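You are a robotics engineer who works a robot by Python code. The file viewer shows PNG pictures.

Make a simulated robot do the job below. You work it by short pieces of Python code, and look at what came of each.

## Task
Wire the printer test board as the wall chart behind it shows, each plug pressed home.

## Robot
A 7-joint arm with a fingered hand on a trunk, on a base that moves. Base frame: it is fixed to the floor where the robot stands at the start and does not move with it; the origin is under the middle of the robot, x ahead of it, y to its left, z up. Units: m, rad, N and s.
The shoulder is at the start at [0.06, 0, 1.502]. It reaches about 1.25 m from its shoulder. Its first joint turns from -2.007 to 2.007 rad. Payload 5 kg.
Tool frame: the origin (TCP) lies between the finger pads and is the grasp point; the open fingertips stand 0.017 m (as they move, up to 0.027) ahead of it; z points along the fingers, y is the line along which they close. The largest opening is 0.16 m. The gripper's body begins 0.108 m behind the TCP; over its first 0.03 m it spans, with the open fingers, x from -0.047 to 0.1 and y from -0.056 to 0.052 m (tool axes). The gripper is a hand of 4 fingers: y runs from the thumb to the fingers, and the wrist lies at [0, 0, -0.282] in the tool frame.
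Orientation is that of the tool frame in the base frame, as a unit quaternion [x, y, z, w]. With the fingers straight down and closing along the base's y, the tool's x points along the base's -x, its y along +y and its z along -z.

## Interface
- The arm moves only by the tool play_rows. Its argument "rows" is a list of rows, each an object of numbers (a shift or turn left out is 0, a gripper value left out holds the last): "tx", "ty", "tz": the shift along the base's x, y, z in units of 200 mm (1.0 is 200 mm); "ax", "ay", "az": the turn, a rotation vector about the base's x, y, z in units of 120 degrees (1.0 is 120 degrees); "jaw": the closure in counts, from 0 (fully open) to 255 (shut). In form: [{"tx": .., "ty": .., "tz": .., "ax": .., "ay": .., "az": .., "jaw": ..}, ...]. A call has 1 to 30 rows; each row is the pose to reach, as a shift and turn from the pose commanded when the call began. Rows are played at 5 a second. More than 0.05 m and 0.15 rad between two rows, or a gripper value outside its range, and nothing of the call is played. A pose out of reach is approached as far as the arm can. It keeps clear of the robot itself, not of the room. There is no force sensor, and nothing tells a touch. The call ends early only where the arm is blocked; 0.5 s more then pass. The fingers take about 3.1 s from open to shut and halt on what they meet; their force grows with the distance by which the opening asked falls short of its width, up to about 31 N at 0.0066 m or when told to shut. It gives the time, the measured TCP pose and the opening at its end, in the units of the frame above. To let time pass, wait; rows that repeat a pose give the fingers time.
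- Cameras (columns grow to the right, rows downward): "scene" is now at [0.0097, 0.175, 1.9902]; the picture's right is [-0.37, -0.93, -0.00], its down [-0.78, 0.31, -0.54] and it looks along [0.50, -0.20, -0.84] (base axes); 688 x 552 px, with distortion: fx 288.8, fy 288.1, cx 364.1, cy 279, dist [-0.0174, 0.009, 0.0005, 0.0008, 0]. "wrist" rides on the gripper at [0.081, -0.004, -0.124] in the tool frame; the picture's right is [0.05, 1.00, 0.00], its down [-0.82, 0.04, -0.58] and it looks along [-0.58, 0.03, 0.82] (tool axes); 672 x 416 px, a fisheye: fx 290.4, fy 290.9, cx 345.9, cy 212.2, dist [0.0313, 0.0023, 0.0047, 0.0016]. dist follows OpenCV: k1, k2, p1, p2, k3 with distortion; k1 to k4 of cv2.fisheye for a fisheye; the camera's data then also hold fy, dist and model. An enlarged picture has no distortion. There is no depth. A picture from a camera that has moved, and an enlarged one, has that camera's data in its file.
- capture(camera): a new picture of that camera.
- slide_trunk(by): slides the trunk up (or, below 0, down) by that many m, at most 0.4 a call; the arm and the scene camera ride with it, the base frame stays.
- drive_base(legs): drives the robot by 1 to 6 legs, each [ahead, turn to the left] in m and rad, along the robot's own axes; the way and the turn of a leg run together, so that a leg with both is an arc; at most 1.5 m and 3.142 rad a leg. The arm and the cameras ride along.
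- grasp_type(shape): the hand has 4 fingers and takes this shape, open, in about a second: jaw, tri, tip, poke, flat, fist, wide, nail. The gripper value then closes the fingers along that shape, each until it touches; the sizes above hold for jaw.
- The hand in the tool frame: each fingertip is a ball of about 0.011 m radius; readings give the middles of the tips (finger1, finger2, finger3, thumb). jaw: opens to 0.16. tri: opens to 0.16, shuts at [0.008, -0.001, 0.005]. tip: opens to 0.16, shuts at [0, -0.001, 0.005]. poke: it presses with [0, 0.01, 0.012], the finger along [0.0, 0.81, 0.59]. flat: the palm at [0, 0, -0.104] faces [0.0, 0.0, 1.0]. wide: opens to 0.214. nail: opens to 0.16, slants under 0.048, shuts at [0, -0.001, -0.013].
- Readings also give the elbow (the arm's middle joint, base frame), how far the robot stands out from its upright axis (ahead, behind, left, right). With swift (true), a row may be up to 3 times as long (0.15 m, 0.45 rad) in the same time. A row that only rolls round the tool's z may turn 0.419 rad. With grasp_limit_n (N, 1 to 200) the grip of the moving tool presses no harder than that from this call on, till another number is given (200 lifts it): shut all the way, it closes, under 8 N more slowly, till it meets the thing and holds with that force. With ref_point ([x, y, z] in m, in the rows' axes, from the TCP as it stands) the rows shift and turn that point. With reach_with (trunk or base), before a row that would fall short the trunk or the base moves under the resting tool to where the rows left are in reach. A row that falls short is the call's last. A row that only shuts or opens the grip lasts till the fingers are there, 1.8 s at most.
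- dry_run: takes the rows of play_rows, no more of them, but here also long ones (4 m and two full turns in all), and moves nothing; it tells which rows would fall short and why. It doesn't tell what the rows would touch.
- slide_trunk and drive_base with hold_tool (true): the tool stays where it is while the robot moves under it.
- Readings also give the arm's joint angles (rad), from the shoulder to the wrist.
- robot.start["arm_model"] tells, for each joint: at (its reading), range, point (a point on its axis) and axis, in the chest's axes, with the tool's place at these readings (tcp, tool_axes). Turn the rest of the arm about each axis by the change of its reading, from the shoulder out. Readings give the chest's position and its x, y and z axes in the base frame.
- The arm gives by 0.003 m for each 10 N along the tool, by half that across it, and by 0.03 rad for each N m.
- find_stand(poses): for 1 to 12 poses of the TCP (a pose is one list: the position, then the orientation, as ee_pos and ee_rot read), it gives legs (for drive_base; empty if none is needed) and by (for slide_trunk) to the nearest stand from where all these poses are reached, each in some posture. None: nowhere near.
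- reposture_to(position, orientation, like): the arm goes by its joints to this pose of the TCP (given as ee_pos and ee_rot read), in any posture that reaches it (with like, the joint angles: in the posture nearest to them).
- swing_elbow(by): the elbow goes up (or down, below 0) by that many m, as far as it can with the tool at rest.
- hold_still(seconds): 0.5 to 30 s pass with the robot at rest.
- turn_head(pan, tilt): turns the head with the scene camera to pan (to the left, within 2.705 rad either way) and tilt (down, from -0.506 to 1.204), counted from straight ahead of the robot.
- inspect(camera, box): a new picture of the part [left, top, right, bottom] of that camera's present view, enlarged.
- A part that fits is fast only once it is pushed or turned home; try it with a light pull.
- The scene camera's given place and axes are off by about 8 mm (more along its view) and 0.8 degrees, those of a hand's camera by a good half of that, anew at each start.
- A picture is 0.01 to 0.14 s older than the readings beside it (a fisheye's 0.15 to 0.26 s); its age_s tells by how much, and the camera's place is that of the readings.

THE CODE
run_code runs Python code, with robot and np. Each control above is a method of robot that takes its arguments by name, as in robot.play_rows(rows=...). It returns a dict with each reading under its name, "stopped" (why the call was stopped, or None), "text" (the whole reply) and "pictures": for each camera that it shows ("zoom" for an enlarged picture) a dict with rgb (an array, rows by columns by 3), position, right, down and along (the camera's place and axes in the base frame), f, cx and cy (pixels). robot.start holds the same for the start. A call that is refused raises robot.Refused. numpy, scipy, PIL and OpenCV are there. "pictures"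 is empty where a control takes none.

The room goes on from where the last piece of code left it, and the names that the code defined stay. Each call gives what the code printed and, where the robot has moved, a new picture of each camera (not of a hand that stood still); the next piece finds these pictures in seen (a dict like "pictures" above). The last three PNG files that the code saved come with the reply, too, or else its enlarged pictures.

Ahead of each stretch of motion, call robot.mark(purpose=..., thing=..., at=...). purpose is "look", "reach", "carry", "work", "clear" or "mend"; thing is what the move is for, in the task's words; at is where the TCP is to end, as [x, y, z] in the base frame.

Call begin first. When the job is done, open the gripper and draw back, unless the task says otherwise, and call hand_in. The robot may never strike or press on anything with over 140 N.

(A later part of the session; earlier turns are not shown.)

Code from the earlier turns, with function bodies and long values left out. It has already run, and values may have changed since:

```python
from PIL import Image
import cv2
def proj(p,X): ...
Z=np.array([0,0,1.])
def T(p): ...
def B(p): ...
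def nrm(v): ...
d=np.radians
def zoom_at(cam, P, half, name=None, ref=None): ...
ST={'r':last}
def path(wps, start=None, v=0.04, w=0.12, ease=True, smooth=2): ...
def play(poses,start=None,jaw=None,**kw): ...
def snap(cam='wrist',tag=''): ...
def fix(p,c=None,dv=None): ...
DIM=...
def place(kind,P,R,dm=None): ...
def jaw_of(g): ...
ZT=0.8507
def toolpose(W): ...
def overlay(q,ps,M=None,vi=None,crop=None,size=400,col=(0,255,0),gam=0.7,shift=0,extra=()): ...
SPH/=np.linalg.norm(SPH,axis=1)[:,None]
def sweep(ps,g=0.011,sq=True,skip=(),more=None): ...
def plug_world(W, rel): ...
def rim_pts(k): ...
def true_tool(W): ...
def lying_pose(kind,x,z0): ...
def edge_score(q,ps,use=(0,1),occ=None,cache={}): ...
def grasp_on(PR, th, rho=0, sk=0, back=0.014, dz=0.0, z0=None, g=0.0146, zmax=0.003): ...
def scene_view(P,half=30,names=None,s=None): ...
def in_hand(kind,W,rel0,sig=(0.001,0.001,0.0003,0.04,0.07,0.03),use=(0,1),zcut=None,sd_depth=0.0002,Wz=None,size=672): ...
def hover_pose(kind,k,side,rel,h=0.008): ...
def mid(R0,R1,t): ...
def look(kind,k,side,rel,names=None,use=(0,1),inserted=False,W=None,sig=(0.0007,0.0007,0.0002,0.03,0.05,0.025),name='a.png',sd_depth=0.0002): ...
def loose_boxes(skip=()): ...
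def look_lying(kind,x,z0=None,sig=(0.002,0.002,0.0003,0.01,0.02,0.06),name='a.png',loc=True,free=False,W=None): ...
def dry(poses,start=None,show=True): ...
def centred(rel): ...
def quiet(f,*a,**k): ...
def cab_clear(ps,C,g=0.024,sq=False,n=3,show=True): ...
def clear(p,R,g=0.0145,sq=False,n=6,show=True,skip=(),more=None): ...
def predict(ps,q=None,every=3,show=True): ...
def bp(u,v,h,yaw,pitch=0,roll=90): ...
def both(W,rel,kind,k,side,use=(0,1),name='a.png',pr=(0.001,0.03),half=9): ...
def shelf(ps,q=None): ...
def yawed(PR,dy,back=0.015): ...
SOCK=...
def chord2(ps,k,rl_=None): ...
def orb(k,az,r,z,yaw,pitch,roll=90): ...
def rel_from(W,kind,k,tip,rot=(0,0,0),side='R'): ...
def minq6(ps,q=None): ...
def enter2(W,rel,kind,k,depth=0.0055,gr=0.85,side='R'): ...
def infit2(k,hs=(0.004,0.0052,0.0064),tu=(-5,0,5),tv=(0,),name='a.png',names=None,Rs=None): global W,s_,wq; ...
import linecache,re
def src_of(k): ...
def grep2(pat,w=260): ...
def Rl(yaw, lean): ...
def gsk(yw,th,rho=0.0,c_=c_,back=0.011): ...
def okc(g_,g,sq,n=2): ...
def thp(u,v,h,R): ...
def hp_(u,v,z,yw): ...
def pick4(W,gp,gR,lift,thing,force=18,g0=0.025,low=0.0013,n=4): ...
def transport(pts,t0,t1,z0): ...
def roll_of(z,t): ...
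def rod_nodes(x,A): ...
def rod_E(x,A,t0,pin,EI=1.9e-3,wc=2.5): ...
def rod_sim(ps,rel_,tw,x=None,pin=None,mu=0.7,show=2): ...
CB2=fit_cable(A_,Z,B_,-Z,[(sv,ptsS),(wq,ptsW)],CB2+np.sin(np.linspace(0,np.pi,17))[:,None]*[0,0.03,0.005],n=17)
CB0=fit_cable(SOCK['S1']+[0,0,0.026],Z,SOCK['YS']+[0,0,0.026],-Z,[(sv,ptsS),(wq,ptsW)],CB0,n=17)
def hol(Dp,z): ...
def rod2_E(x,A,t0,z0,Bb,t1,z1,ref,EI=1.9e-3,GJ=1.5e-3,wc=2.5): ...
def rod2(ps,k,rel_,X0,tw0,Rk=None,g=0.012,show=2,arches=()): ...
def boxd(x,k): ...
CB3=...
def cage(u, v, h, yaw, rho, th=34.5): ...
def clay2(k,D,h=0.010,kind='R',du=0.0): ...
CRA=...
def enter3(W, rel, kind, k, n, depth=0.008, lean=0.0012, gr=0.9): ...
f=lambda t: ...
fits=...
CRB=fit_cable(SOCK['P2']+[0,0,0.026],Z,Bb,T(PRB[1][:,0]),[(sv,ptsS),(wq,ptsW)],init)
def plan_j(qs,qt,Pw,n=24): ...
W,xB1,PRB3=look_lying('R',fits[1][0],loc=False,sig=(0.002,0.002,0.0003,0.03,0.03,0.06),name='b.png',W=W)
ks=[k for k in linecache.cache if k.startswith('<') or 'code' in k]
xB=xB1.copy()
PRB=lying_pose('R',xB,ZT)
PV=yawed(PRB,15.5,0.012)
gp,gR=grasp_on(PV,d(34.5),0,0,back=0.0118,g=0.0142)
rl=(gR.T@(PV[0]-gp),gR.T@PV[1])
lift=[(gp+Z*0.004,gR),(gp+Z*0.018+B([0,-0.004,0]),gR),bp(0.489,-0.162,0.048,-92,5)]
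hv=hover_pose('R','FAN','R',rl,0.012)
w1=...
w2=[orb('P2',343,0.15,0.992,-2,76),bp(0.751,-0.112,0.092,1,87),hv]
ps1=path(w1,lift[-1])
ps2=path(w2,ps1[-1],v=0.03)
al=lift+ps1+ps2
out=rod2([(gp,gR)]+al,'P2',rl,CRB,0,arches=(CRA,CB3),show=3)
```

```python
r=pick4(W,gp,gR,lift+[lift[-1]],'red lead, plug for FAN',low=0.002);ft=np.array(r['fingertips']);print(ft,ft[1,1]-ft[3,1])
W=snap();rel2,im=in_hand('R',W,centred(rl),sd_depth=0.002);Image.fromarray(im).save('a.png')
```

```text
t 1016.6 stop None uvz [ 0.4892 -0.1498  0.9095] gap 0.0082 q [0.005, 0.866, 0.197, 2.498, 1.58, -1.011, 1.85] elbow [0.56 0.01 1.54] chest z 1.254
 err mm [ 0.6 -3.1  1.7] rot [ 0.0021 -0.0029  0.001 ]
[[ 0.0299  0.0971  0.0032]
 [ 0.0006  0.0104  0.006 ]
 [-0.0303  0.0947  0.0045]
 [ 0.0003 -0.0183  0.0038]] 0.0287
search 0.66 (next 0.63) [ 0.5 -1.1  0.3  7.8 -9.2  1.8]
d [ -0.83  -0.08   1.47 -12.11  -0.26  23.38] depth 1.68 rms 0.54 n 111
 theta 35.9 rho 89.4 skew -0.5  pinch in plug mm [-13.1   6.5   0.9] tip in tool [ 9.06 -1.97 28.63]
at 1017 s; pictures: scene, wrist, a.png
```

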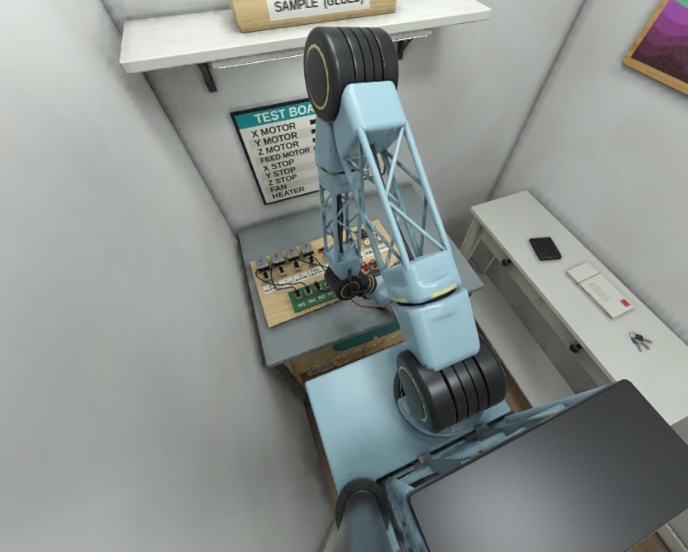

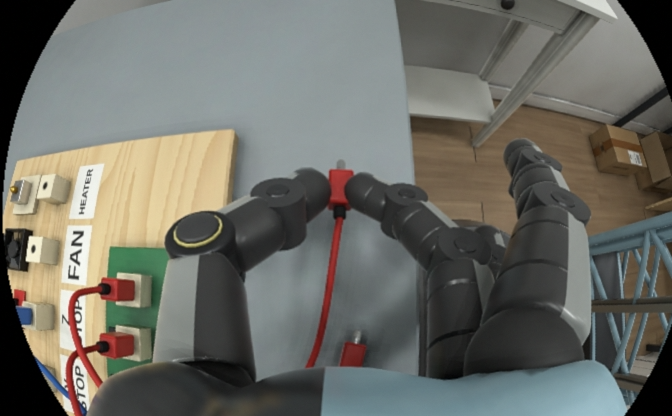

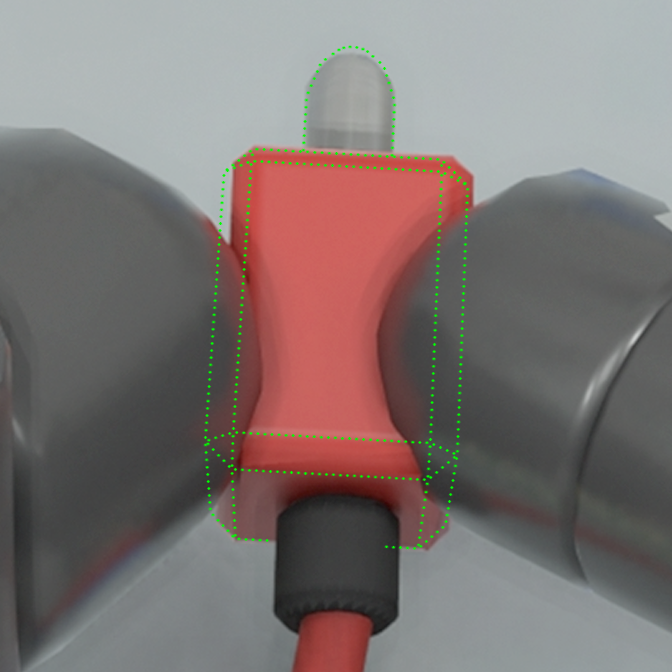

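```python
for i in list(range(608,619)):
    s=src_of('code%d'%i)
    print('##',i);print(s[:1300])
r=robot.capture(camera='wrist');print(r['fingertips'],r['finger_gap'])
```

```text
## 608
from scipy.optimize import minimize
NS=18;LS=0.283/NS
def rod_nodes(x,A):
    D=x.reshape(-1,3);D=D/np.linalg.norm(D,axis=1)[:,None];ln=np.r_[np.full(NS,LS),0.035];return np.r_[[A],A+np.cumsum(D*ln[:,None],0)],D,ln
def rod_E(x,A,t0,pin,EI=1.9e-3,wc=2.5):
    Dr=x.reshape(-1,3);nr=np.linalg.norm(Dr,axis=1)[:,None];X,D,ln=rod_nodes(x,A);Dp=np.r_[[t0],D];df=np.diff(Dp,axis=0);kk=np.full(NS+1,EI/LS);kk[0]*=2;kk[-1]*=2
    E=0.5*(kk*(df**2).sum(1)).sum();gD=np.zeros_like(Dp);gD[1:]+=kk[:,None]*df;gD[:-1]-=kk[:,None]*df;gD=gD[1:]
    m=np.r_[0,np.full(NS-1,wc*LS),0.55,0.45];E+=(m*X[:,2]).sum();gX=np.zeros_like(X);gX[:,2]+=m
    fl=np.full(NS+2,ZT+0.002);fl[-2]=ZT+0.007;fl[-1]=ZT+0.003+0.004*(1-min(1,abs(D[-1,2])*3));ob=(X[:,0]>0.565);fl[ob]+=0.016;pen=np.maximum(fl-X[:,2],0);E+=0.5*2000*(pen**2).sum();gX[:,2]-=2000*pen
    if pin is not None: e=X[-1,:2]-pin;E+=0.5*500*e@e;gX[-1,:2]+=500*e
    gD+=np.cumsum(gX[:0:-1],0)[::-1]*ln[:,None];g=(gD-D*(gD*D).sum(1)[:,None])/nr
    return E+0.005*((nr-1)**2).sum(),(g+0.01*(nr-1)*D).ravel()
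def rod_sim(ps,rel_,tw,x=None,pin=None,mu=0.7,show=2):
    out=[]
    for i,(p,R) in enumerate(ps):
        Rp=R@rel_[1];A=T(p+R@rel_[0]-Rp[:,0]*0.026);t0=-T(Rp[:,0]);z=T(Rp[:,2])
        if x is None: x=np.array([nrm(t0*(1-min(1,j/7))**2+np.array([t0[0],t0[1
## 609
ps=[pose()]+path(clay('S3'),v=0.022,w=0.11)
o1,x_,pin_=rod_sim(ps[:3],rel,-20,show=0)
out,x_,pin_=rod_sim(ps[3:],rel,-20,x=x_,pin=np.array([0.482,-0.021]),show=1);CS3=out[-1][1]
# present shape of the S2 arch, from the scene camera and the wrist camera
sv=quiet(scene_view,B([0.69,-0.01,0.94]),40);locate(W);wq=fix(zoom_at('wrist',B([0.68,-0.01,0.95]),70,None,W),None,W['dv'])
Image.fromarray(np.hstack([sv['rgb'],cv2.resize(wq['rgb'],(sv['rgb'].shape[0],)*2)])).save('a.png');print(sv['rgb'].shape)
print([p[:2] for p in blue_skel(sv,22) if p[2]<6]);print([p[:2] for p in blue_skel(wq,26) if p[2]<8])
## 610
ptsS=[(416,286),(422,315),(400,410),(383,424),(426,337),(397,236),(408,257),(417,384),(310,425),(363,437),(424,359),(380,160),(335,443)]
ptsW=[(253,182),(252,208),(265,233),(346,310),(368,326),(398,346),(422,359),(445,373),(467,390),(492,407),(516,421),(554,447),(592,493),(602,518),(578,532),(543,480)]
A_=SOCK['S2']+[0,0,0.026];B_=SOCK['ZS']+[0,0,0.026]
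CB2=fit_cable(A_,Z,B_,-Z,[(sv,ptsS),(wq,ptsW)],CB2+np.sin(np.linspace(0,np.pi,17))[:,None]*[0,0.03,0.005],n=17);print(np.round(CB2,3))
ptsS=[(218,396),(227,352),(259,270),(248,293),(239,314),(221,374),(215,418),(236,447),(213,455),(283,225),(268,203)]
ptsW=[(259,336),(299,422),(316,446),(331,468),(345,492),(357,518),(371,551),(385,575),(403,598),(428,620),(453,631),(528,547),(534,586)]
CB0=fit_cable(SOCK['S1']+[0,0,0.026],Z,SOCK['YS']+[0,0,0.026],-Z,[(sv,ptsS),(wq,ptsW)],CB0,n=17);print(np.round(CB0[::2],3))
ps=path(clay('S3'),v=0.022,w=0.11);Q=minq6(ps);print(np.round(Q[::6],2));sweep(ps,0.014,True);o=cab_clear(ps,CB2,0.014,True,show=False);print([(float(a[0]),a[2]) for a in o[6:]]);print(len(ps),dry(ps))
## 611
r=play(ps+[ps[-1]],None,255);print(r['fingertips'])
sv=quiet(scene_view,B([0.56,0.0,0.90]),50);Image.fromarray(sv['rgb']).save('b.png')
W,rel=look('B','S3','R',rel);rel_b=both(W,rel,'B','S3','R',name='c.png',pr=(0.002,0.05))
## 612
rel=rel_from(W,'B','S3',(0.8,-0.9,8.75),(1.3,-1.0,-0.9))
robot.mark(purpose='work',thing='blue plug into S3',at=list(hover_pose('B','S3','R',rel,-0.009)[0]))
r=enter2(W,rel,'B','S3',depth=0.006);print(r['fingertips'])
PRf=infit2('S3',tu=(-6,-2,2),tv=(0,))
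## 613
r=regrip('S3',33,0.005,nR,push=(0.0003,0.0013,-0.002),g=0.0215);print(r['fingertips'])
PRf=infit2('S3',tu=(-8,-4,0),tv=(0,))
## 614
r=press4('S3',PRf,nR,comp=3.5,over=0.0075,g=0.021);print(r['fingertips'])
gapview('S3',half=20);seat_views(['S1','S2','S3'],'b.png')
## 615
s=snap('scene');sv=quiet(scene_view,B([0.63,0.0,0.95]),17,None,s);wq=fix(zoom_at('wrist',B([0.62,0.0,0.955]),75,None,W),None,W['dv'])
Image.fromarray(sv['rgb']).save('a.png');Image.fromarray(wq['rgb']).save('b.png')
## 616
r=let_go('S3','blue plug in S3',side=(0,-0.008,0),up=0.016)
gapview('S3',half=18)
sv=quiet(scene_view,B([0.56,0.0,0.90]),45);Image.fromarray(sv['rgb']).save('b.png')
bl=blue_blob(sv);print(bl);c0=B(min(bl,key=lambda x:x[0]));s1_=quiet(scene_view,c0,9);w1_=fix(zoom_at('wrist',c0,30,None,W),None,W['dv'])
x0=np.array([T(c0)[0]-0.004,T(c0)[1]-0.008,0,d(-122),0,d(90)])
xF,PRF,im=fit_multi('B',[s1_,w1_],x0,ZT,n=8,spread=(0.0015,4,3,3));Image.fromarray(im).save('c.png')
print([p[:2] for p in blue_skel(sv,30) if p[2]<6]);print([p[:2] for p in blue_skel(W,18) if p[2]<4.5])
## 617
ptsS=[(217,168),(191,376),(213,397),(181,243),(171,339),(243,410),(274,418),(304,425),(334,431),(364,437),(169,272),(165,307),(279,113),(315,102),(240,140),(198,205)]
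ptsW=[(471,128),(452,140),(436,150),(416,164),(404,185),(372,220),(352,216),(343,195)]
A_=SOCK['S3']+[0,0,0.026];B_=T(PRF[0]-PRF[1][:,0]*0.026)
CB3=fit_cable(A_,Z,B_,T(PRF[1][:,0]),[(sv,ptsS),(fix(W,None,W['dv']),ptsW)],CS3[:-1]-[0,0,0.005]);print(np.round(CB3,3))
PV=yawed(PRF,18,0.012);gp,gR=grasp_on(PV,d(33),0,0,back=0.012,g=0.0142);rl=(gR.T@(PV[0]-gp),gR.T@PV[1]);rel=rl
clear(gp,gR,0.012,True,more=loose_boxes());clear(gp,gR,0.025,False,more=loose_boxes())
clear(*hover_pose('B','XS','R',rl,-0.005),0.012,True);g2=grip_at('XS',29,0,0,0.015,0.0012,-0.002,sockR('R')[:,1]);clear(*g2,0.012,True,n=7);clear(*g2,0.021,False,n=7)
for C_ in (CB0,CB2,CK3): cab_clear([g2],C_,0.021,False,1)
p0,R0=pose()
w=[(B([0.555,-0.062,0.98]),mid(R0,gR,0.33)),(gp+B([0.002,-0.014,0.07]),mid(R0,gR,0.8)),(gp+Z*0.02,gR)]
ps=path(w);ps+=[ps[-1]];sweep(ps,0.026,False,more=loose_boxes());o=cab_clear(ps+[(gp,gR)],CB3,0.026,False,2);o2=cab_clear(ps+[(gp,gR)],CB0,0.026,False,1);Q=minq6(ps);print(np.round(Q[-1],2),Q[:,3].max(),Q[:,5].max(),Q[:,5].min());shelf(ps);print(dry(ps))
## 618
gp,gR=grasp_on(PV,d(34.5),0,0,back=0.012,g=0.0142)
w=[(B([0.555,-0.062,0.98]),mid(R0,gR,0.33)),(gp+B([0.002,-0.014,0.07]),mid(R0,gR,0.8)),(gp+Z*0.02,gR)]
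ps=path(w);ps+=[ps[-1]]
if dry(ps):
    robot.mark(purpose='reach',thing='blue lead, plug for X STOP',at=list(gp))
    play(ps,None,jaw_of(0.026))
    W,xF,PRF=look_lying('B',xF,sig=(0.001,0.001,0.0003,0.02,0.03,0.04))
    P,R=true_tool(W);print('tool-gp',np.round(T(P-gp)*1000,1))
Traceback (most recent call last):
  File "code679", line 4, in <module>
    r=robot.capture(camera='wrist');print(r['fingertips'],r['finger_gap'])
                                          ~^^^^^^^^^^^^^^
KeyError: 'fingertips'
at 1021 s; pictures: none, as the robot has not moved
```

```python
W2=snap();z2=zoom_at('wrist',toolpose(W)[0]+toolpose(W)[1]@(rl[0]+rl[1][:,0]*0.002),56,None,W2)
Image.fromarray(np.hstack([W['z']['rgb'],z2['rgb']])).save('a.png')
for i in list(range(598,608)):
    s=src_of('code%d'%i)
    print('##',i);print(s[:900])
```

```text
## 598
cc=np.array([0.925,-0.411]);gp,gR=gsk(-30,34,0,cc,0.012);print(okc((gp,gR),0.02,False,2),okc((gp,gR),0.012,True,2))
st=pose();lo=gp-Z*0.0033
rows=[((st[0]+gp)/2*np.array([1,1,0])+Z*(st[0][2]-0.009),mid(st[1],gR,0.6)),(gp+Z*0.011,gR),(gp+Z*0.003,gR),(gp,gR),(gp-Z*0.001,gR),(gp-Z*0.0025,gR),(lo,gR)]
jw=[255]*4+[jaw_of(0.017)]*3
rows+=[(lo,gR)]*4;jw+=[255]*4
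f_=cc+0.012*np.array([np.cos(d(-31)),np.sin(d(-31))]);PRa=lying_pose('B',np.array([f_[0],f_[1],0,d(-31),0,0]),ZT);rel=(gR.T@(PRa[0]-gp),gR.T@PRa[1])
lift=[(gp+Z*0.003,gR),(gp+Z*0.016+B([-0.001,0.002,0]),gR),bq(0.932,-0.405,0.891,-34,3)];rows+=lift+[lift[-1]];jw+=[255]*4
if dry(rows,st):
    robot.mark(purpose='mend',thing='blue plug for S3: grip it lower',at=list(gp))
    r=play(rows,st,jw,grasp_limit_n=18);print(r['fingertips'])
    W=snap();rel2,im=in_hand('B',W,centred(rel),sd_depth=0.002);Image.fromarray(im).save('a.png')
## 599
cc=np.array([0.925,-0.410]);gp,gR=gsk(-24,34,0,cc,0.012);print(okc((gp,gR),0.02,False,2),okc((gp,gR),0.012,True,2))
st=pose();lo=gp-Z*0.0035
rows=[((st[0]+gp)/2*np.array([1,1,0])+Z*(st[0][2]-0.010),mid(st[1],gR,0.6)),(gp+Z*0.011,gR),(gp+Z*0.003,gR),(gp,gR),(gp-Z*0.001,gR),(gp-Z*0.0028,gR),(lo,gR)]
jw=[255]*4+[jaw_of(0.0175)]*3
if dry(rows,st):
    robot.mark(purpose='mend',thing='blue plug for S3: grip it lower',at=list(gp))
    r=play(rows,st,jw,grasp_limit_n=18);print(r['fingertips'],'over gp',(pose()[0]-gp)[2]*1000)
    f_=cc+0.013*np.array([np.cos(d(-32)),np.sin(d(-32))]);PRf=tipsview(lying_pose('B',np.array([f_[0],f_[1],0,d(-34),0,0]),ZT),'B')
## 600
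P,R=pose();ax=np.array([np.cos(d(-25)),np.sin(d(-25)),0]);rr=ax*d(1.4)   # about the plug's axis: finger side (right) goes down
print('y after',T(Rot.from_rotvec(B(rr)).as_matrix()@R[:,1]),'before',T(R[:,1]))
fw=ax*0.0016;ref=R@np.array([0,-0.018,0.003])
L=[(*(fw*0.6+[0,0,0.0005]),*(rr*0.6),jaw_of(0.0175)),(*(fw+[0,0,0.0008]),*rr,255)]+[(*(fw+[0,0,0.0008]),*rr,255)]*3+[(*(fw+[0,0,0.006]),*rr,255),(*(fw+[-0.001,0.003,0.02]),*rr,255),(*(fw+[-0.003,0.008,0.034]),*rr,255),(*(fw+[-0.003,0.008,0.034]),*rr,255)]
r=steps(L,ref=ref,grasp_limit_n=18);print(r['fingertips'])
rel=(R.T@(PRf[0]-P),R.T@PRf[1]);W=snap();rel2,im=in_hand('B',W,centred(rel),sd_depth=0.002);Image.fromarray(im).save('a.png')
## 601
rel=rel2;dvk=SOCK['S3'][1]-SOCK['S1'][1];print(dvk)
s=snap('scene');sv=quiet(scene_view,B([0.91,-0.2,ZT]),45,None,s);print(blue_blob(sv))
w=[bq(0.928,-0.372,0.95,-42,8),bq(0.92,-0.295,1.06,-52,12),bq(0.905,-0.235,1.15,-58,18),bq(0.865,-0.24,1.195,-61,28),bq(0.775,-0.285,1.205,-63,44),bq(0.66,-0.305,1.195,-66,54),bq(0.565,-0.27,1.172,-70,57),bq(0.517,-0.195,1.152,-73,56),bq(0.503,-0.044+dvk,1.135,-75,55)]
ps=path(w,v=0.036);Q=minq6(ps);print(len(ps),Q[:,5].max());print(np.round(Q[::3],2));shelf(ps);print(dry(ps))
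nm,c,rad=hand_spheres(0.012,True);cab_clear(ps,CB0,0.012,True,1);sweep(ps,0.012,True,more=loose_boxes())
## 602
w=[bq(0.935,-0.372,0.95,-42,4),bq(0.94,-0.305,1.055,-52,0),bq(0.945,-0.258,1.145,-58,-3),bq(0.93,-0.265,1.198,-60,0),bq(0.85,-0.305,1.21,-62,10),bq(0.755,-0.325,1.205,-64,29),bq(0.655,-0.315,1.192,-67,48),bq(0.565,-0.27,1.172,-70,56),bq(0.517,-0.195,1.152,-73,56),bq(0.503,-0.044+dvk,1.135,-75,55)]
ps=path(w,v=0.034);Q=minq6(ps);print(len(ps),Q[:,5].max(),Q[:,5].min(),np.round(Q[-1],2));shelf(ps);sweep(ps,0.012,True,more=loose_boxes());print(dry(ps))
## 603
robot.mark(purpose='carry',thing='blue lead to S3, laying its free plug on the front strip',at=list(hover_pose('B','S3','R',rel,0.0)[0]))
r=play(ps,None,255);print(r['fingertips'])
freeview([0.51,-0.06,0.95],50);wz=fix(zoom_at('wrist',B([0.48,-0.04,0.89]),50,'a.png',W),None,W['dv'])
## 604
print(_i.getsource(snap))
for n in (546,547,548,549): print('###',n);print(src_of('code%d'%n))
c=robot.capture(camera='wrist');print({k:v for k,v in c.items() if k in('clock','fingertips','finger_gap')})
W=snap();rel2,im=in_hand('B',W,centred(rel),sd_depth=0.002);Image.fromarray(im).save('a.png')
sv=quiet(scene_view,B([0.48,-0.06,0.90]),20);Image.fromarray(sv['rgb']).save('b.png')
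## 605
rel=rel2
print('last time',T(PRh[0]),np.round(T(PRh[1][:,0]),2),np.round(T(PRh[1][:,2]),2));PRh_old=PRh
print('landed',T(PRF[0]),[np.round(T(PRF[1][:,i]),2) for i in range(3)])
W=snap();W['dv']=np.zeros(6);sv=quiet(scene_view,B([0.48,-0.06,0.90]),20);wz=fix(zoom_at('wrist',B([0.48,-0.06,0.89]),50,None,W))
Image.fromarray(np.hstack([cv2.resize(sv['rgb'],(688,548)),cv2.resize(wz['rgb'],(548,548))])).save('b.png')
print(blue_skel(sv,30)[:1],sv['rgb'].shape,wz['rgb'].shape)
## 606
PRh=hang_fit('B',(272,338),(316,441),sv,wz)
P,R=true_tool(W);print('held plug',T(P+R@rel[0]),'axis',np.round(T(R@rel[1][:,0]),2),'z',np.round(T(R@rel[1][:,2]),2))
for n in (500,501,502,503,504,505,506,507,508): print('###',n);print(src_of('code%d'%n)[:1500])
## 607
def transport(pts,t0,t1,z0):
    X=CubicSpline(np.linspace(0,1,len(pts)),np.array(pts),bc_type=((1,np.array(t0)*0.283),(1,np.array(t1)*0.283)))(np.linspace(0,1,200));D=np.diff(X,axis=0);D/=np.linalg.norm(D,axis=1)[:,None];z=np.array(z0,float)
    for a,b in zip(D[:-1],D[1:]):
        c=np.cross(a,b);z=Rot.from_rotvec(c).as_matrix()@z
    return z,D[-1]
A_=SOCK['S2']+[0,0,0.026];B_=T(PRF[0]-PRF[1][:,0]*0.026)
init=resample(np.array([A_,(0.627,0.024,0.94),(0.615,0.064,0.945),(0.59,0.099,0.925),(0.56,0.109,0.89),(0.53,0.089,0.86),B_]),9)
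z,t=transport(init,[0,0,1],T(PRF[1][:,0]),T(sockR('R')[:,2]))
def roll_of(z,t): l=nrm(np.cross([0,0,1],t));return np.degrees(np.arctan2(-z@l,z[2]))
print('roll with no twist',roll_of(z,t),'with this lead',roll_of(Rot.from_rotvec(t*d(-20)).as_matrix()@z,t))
at 1025 s; pictures: a.png
```

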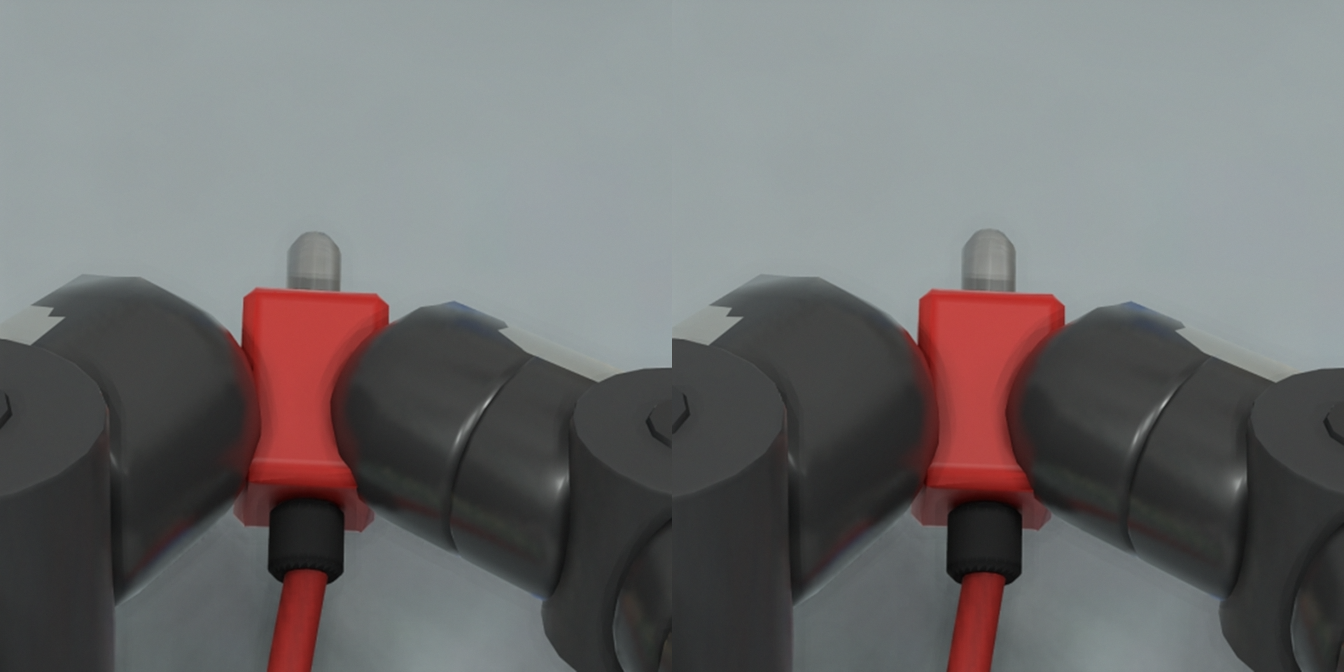

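```python
cmd=ST['cmd']
gp2,gR2=grasp_on(PV,d(34.5),d(-1.4),0,back=0.0118,g=0.0142);print(T(gp2-gp)*1000)
lo=gp2-Z*0.0037
print(okc((lo,gR2),0.0175,False,3),okc((lo,gR2),0.012,True,3))
rows=[(cmd[0]*0.7+gp*0.3,mid(cmd[1],gR,0.4)),(gp+Z*0.014+B([0,-0.003,0]),gR),(gp+Z*0.004,gR),(gp,gR),(gp-Z*0.001,gR),(gp2-Z*0.0028,mid(gR,gR2,0.7)),(lo,gR2)]
jw=[255]*4+[jaw_of(0.0175)]*3
rows+=[(lo,gR2)]*4+[(gp2+Z*0.001,gR2),(gp2+Z*0.006,gR2),(gp2+Z*0.006,gR2)];jw+=[255]*7
if dry(rows,cmd):
    robot.mark(purpose='mend',thing='red plug for FAN: grip it lower',at=list(gp2))
    r=play(rows,cmd,jw,grasp_limit_n=18);ft=np.array(r['fingertips']);print(ft,ft[1,1]-ft[3,1])
    rl2=(gR2.T@(PV[0]-gp2),gR2.T@PV[1])
    W=snap();rel2,im=in_hand('R',W,centred(rl2),sd_depth=0.002);Image.fromarray(im).save('a.png')
```

```text
pinch over axis mm 4.4, finger3 over table mm -16.3, hand elevation 34
[-0.0702  0.0031 -0.5143]
[(5.8, 'f3pip', 'table'), (18.7, 'thpip', 'board'), (27.1, 'thpip', 'pcb')] [(7.2, 'f3pip', 'table'), (20.3, 'thpip', 'board'), (27.7, 'f3p', 'RA')]
t 1032.8 stop None uvz [ 0.485  -0.1339  0.8704] gap 0.0089 q [-0.073, 1.021, 0.19, 2.431, 1.595, -1.096, 1.974] elbow [0.59 0.04 1.48] chest z 1.2542
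 err mm [ 0.5  0.4 -1.1] rot [ 0.     -0.0044  0.0045]
[[ 0.03    0.0959  0.0052]
 [ 0.0006  0.0104  0.006 ]
 [-0.0296  0.0942  0.0048]
 [ 0.     -0.019   0.0027]] 0.0294
search 0.70 (next -) [  0.2  -0.7   0.4   5.2  35.2 -12.1]
d [-0.05  0.06  0.13 11.13  5.09 -3.3 ] depth 0.14 rms 0.55 n 114
 theta 33.6 rho 87.7 skew 2.3  pinch in plug mm [-12.3   4.8   0.5] tip in tool [ 9.07 -2.71 27.31]
at 1033 s; pictures: scene, wrist, a.png
```

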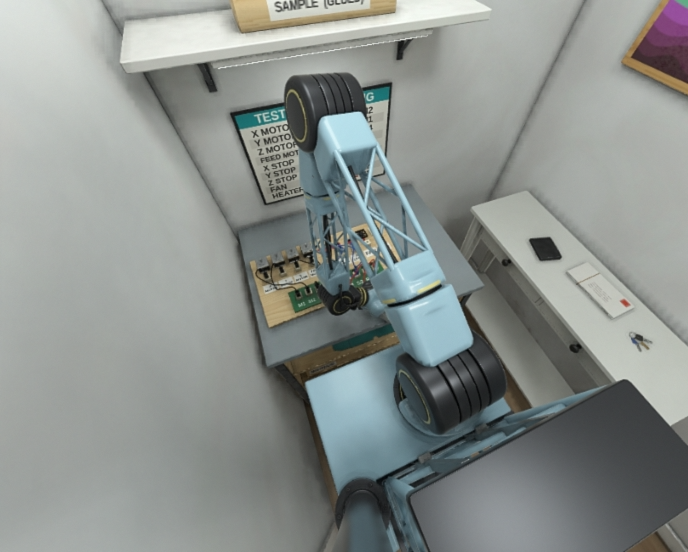

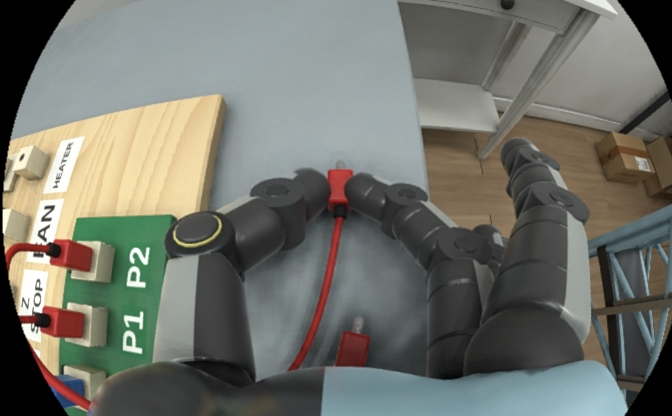

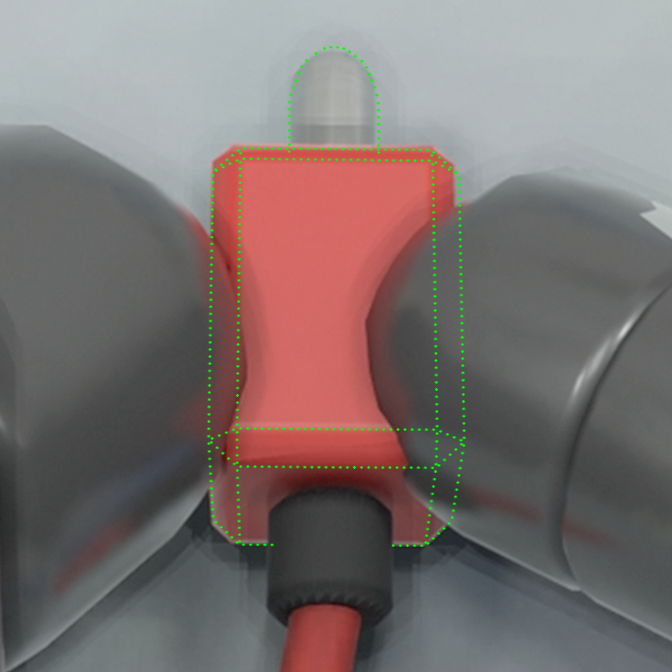

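```python
print(DIM['B'],DIM['R'])
out=[]
def scan(nm_,v,dep=0):
    if isinstance(v,dict):
        rd=v.get('rd') if 'rd' in v else (v if 'fingertips' in v else None)
        if isinstance(rd,dict) and 'fingertips' in rd:
            f=np.array(rd['fingertips']);out.append((rd.get('clock'),nm_,round(f[1,1]-f[3,1],4),f[1].tolist(),f[3].tolist(),np.round(T(np.array(rd['ee_pos'])),3).tolist(),'z' in v))
        elif dep<1:
            for k,x in v.items(): scan(nm_+'.'+str(k),x,dep+1)
    elif isinstance(v,(list,tuple)) and dep<1 and len(v)<20:
        for i,x in enumerate(v): scan(nm_+'.%d'%i,x,dep+1)
for k,v in list(globals().items()): scan(k,v)
for o in sorted(out,key=lambda a:a[0] or 0):
    if o[2]<0.04: print(o)
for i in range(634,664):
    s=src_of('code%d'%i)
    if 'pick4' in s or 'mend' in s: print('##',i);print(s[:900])
```

```text
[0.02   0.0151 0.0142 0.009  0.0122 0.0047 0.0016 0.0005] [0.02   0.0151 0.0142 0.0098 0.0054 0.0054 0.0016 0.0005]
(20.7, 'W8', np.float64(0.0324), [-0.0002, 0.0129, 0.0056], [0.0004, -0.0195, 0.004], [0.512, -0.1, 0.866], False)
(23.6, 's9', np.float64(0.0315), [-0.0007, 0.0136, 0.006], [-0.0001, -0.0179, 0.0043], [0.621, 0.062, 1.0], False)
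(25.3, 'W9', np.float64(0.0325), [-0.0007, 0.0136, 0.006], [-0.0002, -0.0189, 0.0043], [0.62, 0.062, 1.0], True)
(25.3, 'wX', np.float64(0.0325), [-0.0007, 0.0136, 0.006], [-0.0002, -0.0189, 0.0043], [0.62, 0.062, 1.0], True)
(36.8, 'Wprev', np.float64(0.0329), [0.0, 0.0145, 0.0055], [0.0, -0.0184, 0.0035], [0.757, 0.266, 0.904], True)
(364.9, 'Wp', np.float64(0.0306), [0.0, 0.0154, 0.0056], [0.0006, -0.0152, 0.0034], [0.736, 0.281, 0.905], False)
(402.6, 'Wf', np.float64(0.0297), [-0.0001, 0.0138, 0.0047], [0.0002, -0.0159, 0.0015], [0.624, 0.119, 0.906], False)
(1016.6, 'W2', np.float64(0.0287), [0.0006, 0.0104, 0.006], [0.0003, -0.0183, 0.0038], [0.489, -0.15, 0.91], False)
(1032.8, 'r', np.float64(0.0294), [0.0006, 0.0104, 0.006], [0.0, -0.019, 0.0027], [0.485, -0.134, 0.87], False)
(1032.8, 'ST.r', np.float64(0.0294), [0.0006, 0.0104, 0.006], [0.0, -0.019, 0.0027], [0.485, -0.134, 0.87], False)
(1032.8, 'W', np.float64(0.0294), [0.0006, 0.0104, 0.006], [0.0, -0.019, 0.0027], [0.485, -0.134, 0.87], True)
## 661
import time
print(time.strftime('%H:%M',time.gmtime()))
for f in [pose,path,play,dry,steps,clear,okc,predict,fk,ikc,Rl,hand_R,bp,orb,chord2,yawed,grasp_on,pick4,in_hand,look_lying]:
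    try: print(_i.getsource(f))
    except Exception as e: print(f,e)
at 1033 s; pictures: none, as the robot has not moved
```

```python
rl=rel=centred(rel2) if False else rel2
cmd=ST['cmd'];hv=hover_pose('R','FAN','R',rl,0.013)
w=[bp(0.489,-0.164,0.048,-92,5),orb('P2',222,0.178,0.945,-92,19),orb('P2',245,0.2,0.98,-86,36),orb('P2',272,0.21,0.995,-68,46),orb('P2',298,0.208,1.005,-40,52),orb('P2',324,0.19,1.012,-14,62),orb('P2',343,0.15,0.992,-2,76),bp(0.751,-0.112,0.092,1,87),hv]
al=path(w,cmd,v=0.032,w=0.12);al+=[al[-1]];print(len(al))
print(chord2(al,'P2').max());Q=minq6(al);print(np.round(Q[::6],2),Q[:,5].max());shelf(al);sweep(al[2:],0.014,True,more=loose_boxes())
if Q[:,5].max()<-0.3 and dry(al,cmd):
    robot.mark(purpose='carry',thing='red lead plug to FAN',at=list(hover_pose('R','FAN','R',rl,0.0)[0]))
    r=play(al,cmd,255);print(r['fingertips'])
    sv=quiet(scene_view,B([0.69,-0.09,0.95]),42);Image.fromarray(sv['rgb']).save('b.png')
```

```text
27
0.219
[[-0.05  0.97  0.2   2.45  1.61 -1.07  1.93  0.  ]
 [ 0.58  0.45  0.22  2.41  1.86 -0.46  0.8   0.  ]
 [ 0.99  0.66  0.69  2.02  2.3  -0.67 -0.38  0.  ]
 [ 0.9   0.88  0.88  1.71  2.35 -1.05 -1.    0.  ]
 [ 0.62  1.16  0.81  1.47  2.39 -1.48 -1.18  0.  ]] -0.45439011731228107
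  shelf (with 5 cm for brackets) 0.035  left wall 0.221
  min clearance [((18.2, 'thd', 'bootZS'), 23), ((18.2, 'thd', 'bootZS'), 24), ((23.7, 'thd', 'bootZS'), 22)]
t 1038.6 stop None uvz [ 0.7591 -0.1144  0.9259] gap 0.0086 q [0.609, 1.176, 0.787, 1.449, 2.395, -1.485, -1.19] elbow [ 0.55 -0.24  1.42] chest z 1.2543
 err mm [ 1.6 -1.9 -0.8] rot [-0.0031  0.0032 -0.0034]
[[0.0299, 0.0938, 0.0045], [0.0006, 0.0104, 0.006], [-0.0293, 0.0937, 0.0044], [0.0, -0.019, 0.0044]]
at 1039 s; pictures: scene, wrist, b.png
```

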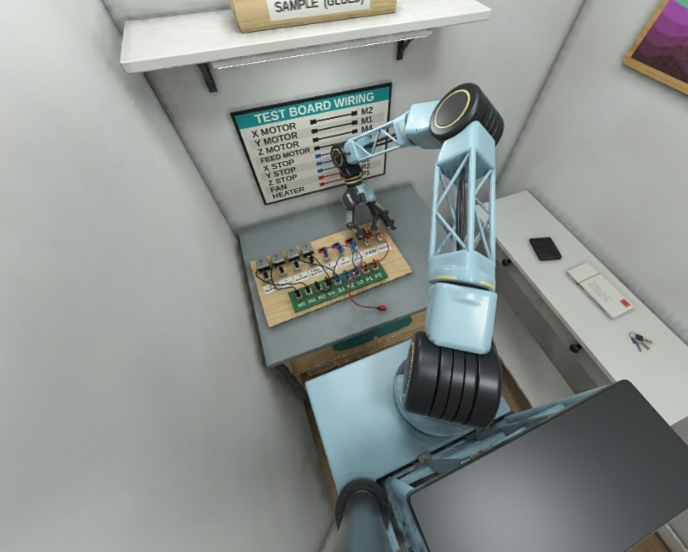

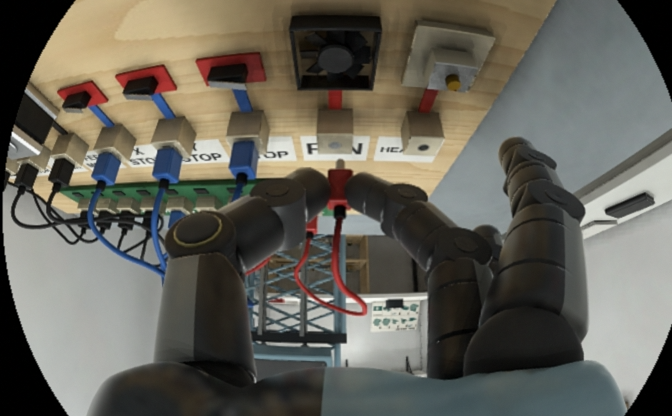

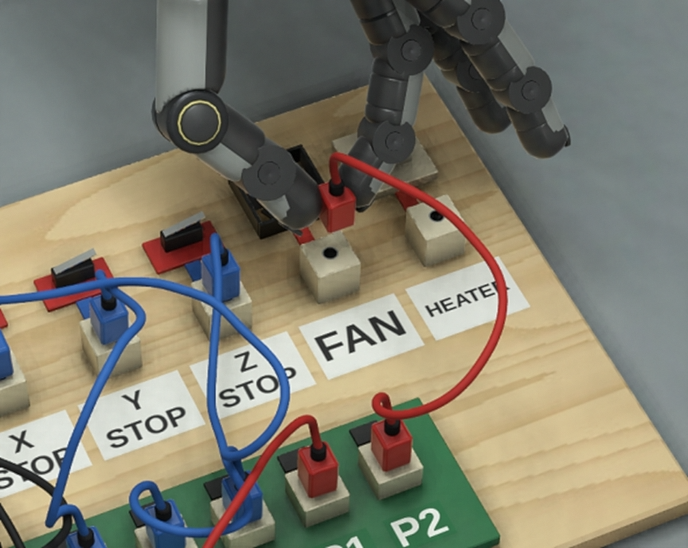

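```python
W,rel=look('R','FAN','R',rel,names=['HEAT','FAN']);rel_b=both(W,rel,'R','FAN','R',name='c.png',pr=(0.002,0.05))
wz=fix(zoom_at('wrist',B(SOCK['FAN'])+Z*0.006,26,None,W),None,W['dv']);im=wz['rgb'].copy()
for pt in proj(wz,rim_pts('FAN')[0]): cv2.circle(im,tuple((pt*16).astype(int).tolist()),20,(255,0,0),-1,cv2.LINE_AA,4)
Image.fromarray(im).save('b.png')
```

```text
search 0.68 (next -) [ 0.4 -0.1  0.2 -9.3  8.6 11.8]
d [-0.1   0.02  0.13  2.97 -0.98  4.88] depth 0.16 rms 0.57 n 117
 theta 34.5 rho 87.1 skew 2.7  pinch in plug mm [-12.8   4.9   0.5] tip in tool [ 9.54 -2.92 27.61]
cam  HEAT:22/0.04 FAN:27/0.05 dv [-1.16 -1.36 -0.62  0.77 -0.73 -0.66] sd [0.35 0.34 0.35]
tip - socket mm [ 2.94 -3.18 11.6 ] front [ 2.79 -3.25 21.4 ] rot err deg [ 0.4  -0.89  0.1 ]
 theta 34.2 rho 87.3 skew 2.7  pinch in plug mm [-12.9   5.2   0.5] tip in tool [ 9.32 -2.91 27.91]
tip - socket mm [ 2.59 -3.2  11.48] front [ 2.5  -3.26 21.28] rot err deg [ 0.35 -0.57 -0.42]
at 1039 s; pictures: a.png, c.png, b.png
```

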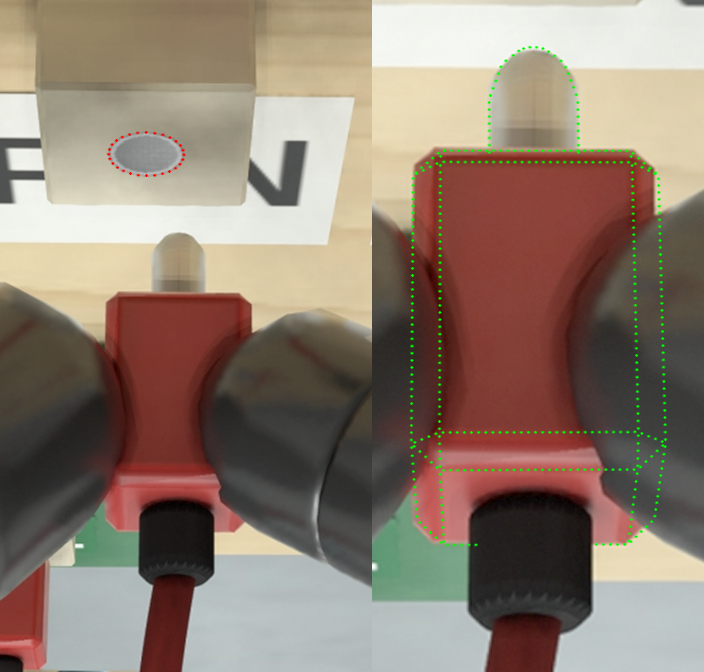

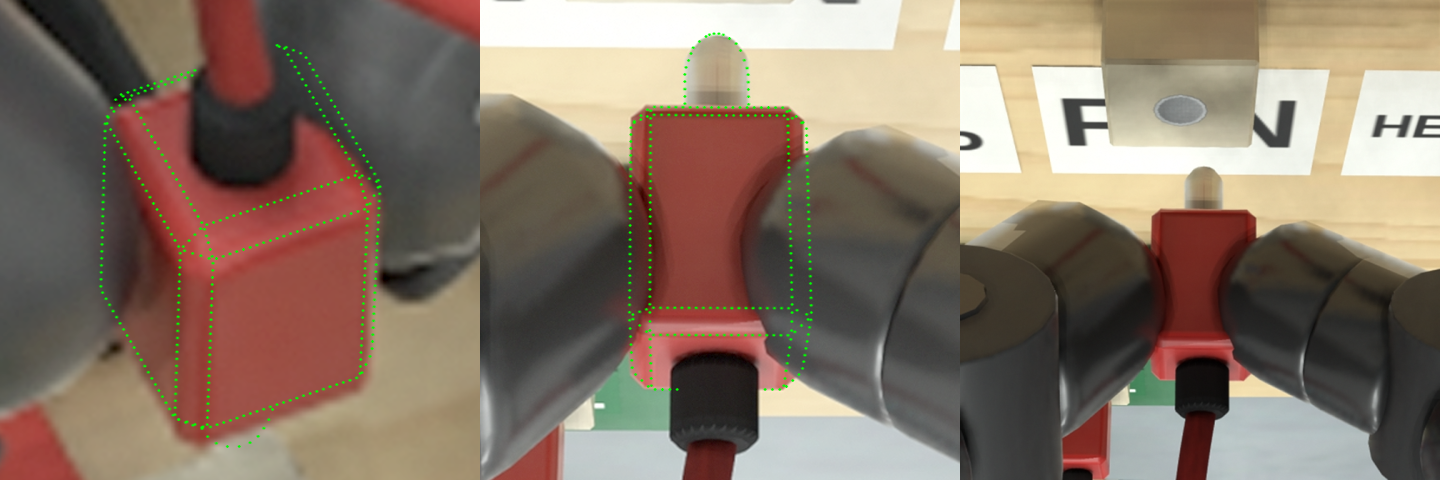

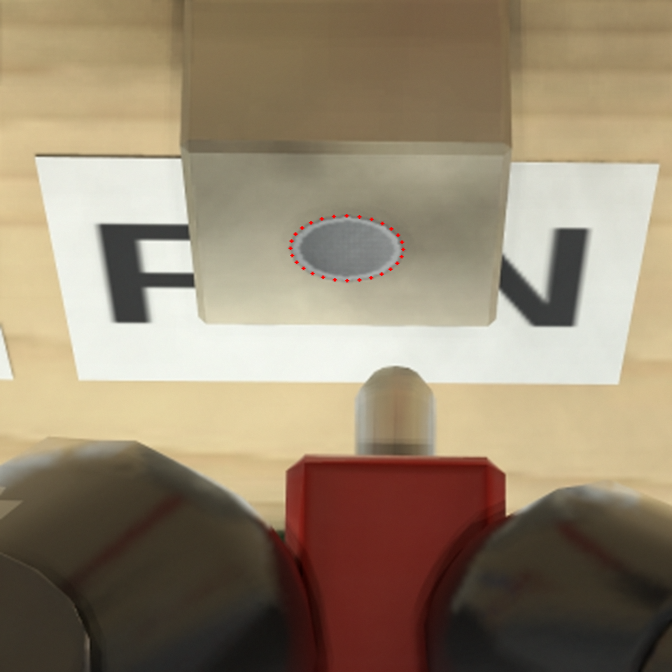

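```python
P,R=true_tool(W);Pp,Rp=plug_world(W,rel_b);s_=scene_view(Pp,9);wq=fix(zoom_at('wrist',Pp,56,None,W),None,W['dv'])
ray=nrm(Pp-np.array(wq['position']));ft=np.array(W['rd']['fingertips']);occ=[P+R@ft[3]+SPH*0.012,P+R@ft[1]+SPH*0.011];ims=[]
for dl in(0,0.4,0.8,1.2,1.6,2.0):
    Pq=Pp+ray*dl/1000;print(dl,np.round((T(Pq+Rp[:,0]*0.0098)-SOCK['FAN'])*1000,2),[round(edge_score(q,place('R',Pq,Rp),(0,),occ)) for q in(s_,wq)])
    if dl in(0.4,0.8,1.2):
        im=overlay(s_,place('R',Pq,Rp),size=460);ims.append(im)
im=s_['rgb'].copy()
for pt in proj(s_,rim_pts('FAN')[0]): cv2.circle(im,tuple((pt*16).astype(int).tolist()),20,(255,0,0),-1,cv2.LINE_AA,4)
Image.fromarray(np.hstack(ims)).save('a.png');Image.fromarray(im).save('b.png')
```

```text
scene ['FAN'] [ 0.01 -0.04 -0.01  0.13  0.04  0.  ]
0 [ 2.59 -3.2  11.48] [132, 401]
0.4 [ 2.24 -3.22 11.29] [163, 401]
0.8 [ 1.89 -3.24 11.1 ] [172, 397]
1.2 [ 1.54 -3.26 10.91] [165, 393]
1.6 [ 1.19 -3.27 10.72] [148, 387]
2.0 [ 0.84 -3.29 10.53] [126, 380]
at 1039 s; pictures: a.png, b.png
```

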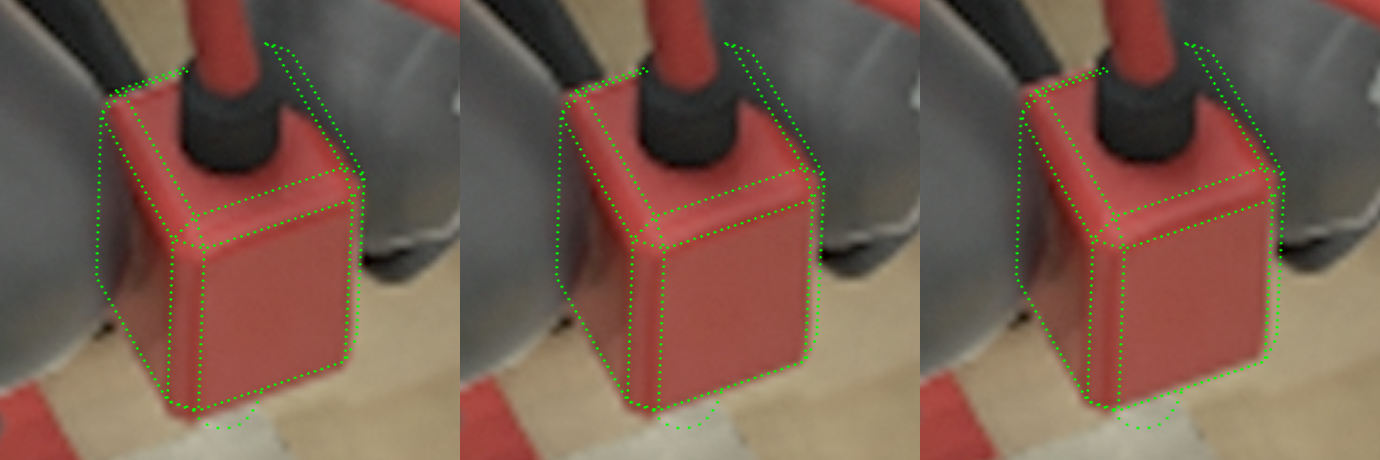

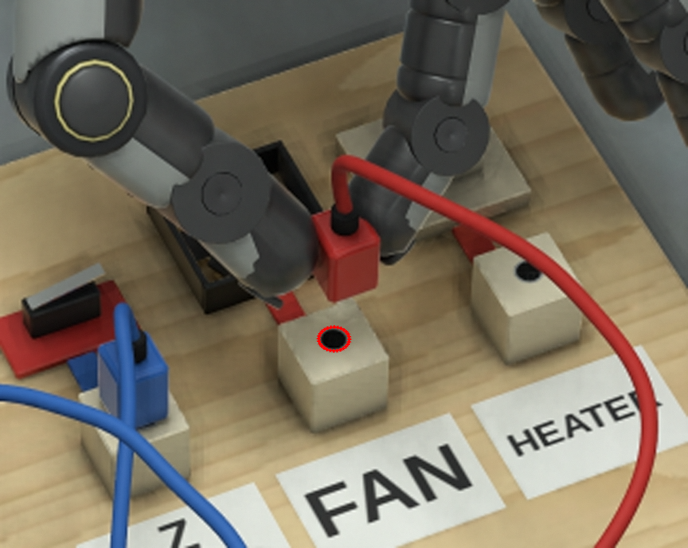

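```python
rel=rel_from(W,'R','FAN',(1.9,-3.24,11.1),(0.35,-0.6,-0.3))
clear(*hover_pose('R','FAN','R',rel,-0.007),0.010,True,n=6,skip=('FAN',))
robot.mark(purpose='work',thing='red plug into FAN',at=list(hover_pose('R','FAN','R',rel,-0.0098)[0]))
r=enter2(W,rel,'R','FAN',depth=0.0066);print(r['fingertips'])
PRf=infit2('FAN',hs=(0.005,0.0062),tu=(0,),tv=(0,4),names=['HEAT'])
```

```text
theta 34.2 rho 87.3 skew 2.7  pinch in plug mm [-13.3   5.9   0.5] tip in tool [ 8.95 -2.9  28.61]
   [(10.9, 'thdip', 'plugZS'), (11.4, 'thdip', 'bootZS'), (14.2, 'f1tip', 'board'), (18.9, 'thd', 'ZS'), (20.0, 'f1dip', 'heat2'), (21.0, 'f1tip', 'heat')]
tip - socket mm [ 1.9  -3.24 11.1 ] front [ 1.8 -3.3 20.9] rot err deg [ 0.35 -0.6  -0.3 ]
t 1040.3 stop None uvz [ 0.7566 -0.1108  0.9097] gap 0.009 q [0.59, 1.19, 0.766, 1.445, 2.398, -1.47, -1.197] elbow [ 0.57 -0.24  1.41] chest z 1.2534
[[0.0299, 0.0938, 0.0045], [-0.0001, 0.0098, 0.0049], [-0.0293, 0.0937, 0.0044], [0.0, -0.019, 0.0044]]
cam  HEAT:26/0.06 dv [-0.12 -0.75 -0.51  0.33  0.06 -0.1 ] sd [0.45 0.37 0.92]
[106. 284.  -8.] front [-0.9  0.6  6.3] rot [-4.9  0.3  2.3]
[ 94. 213.   0.] front [-0.6  0.2  5.7] rot [-1.   1.9  6.9]
[ 94. 204.   0.] front [-0.3  0.1  5.5] rot [-0.5 -0.6  4. ]
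pinch [ 4.7  0.8 18.7]
at 1040 s; pictures: scene, wrist, a.png
```

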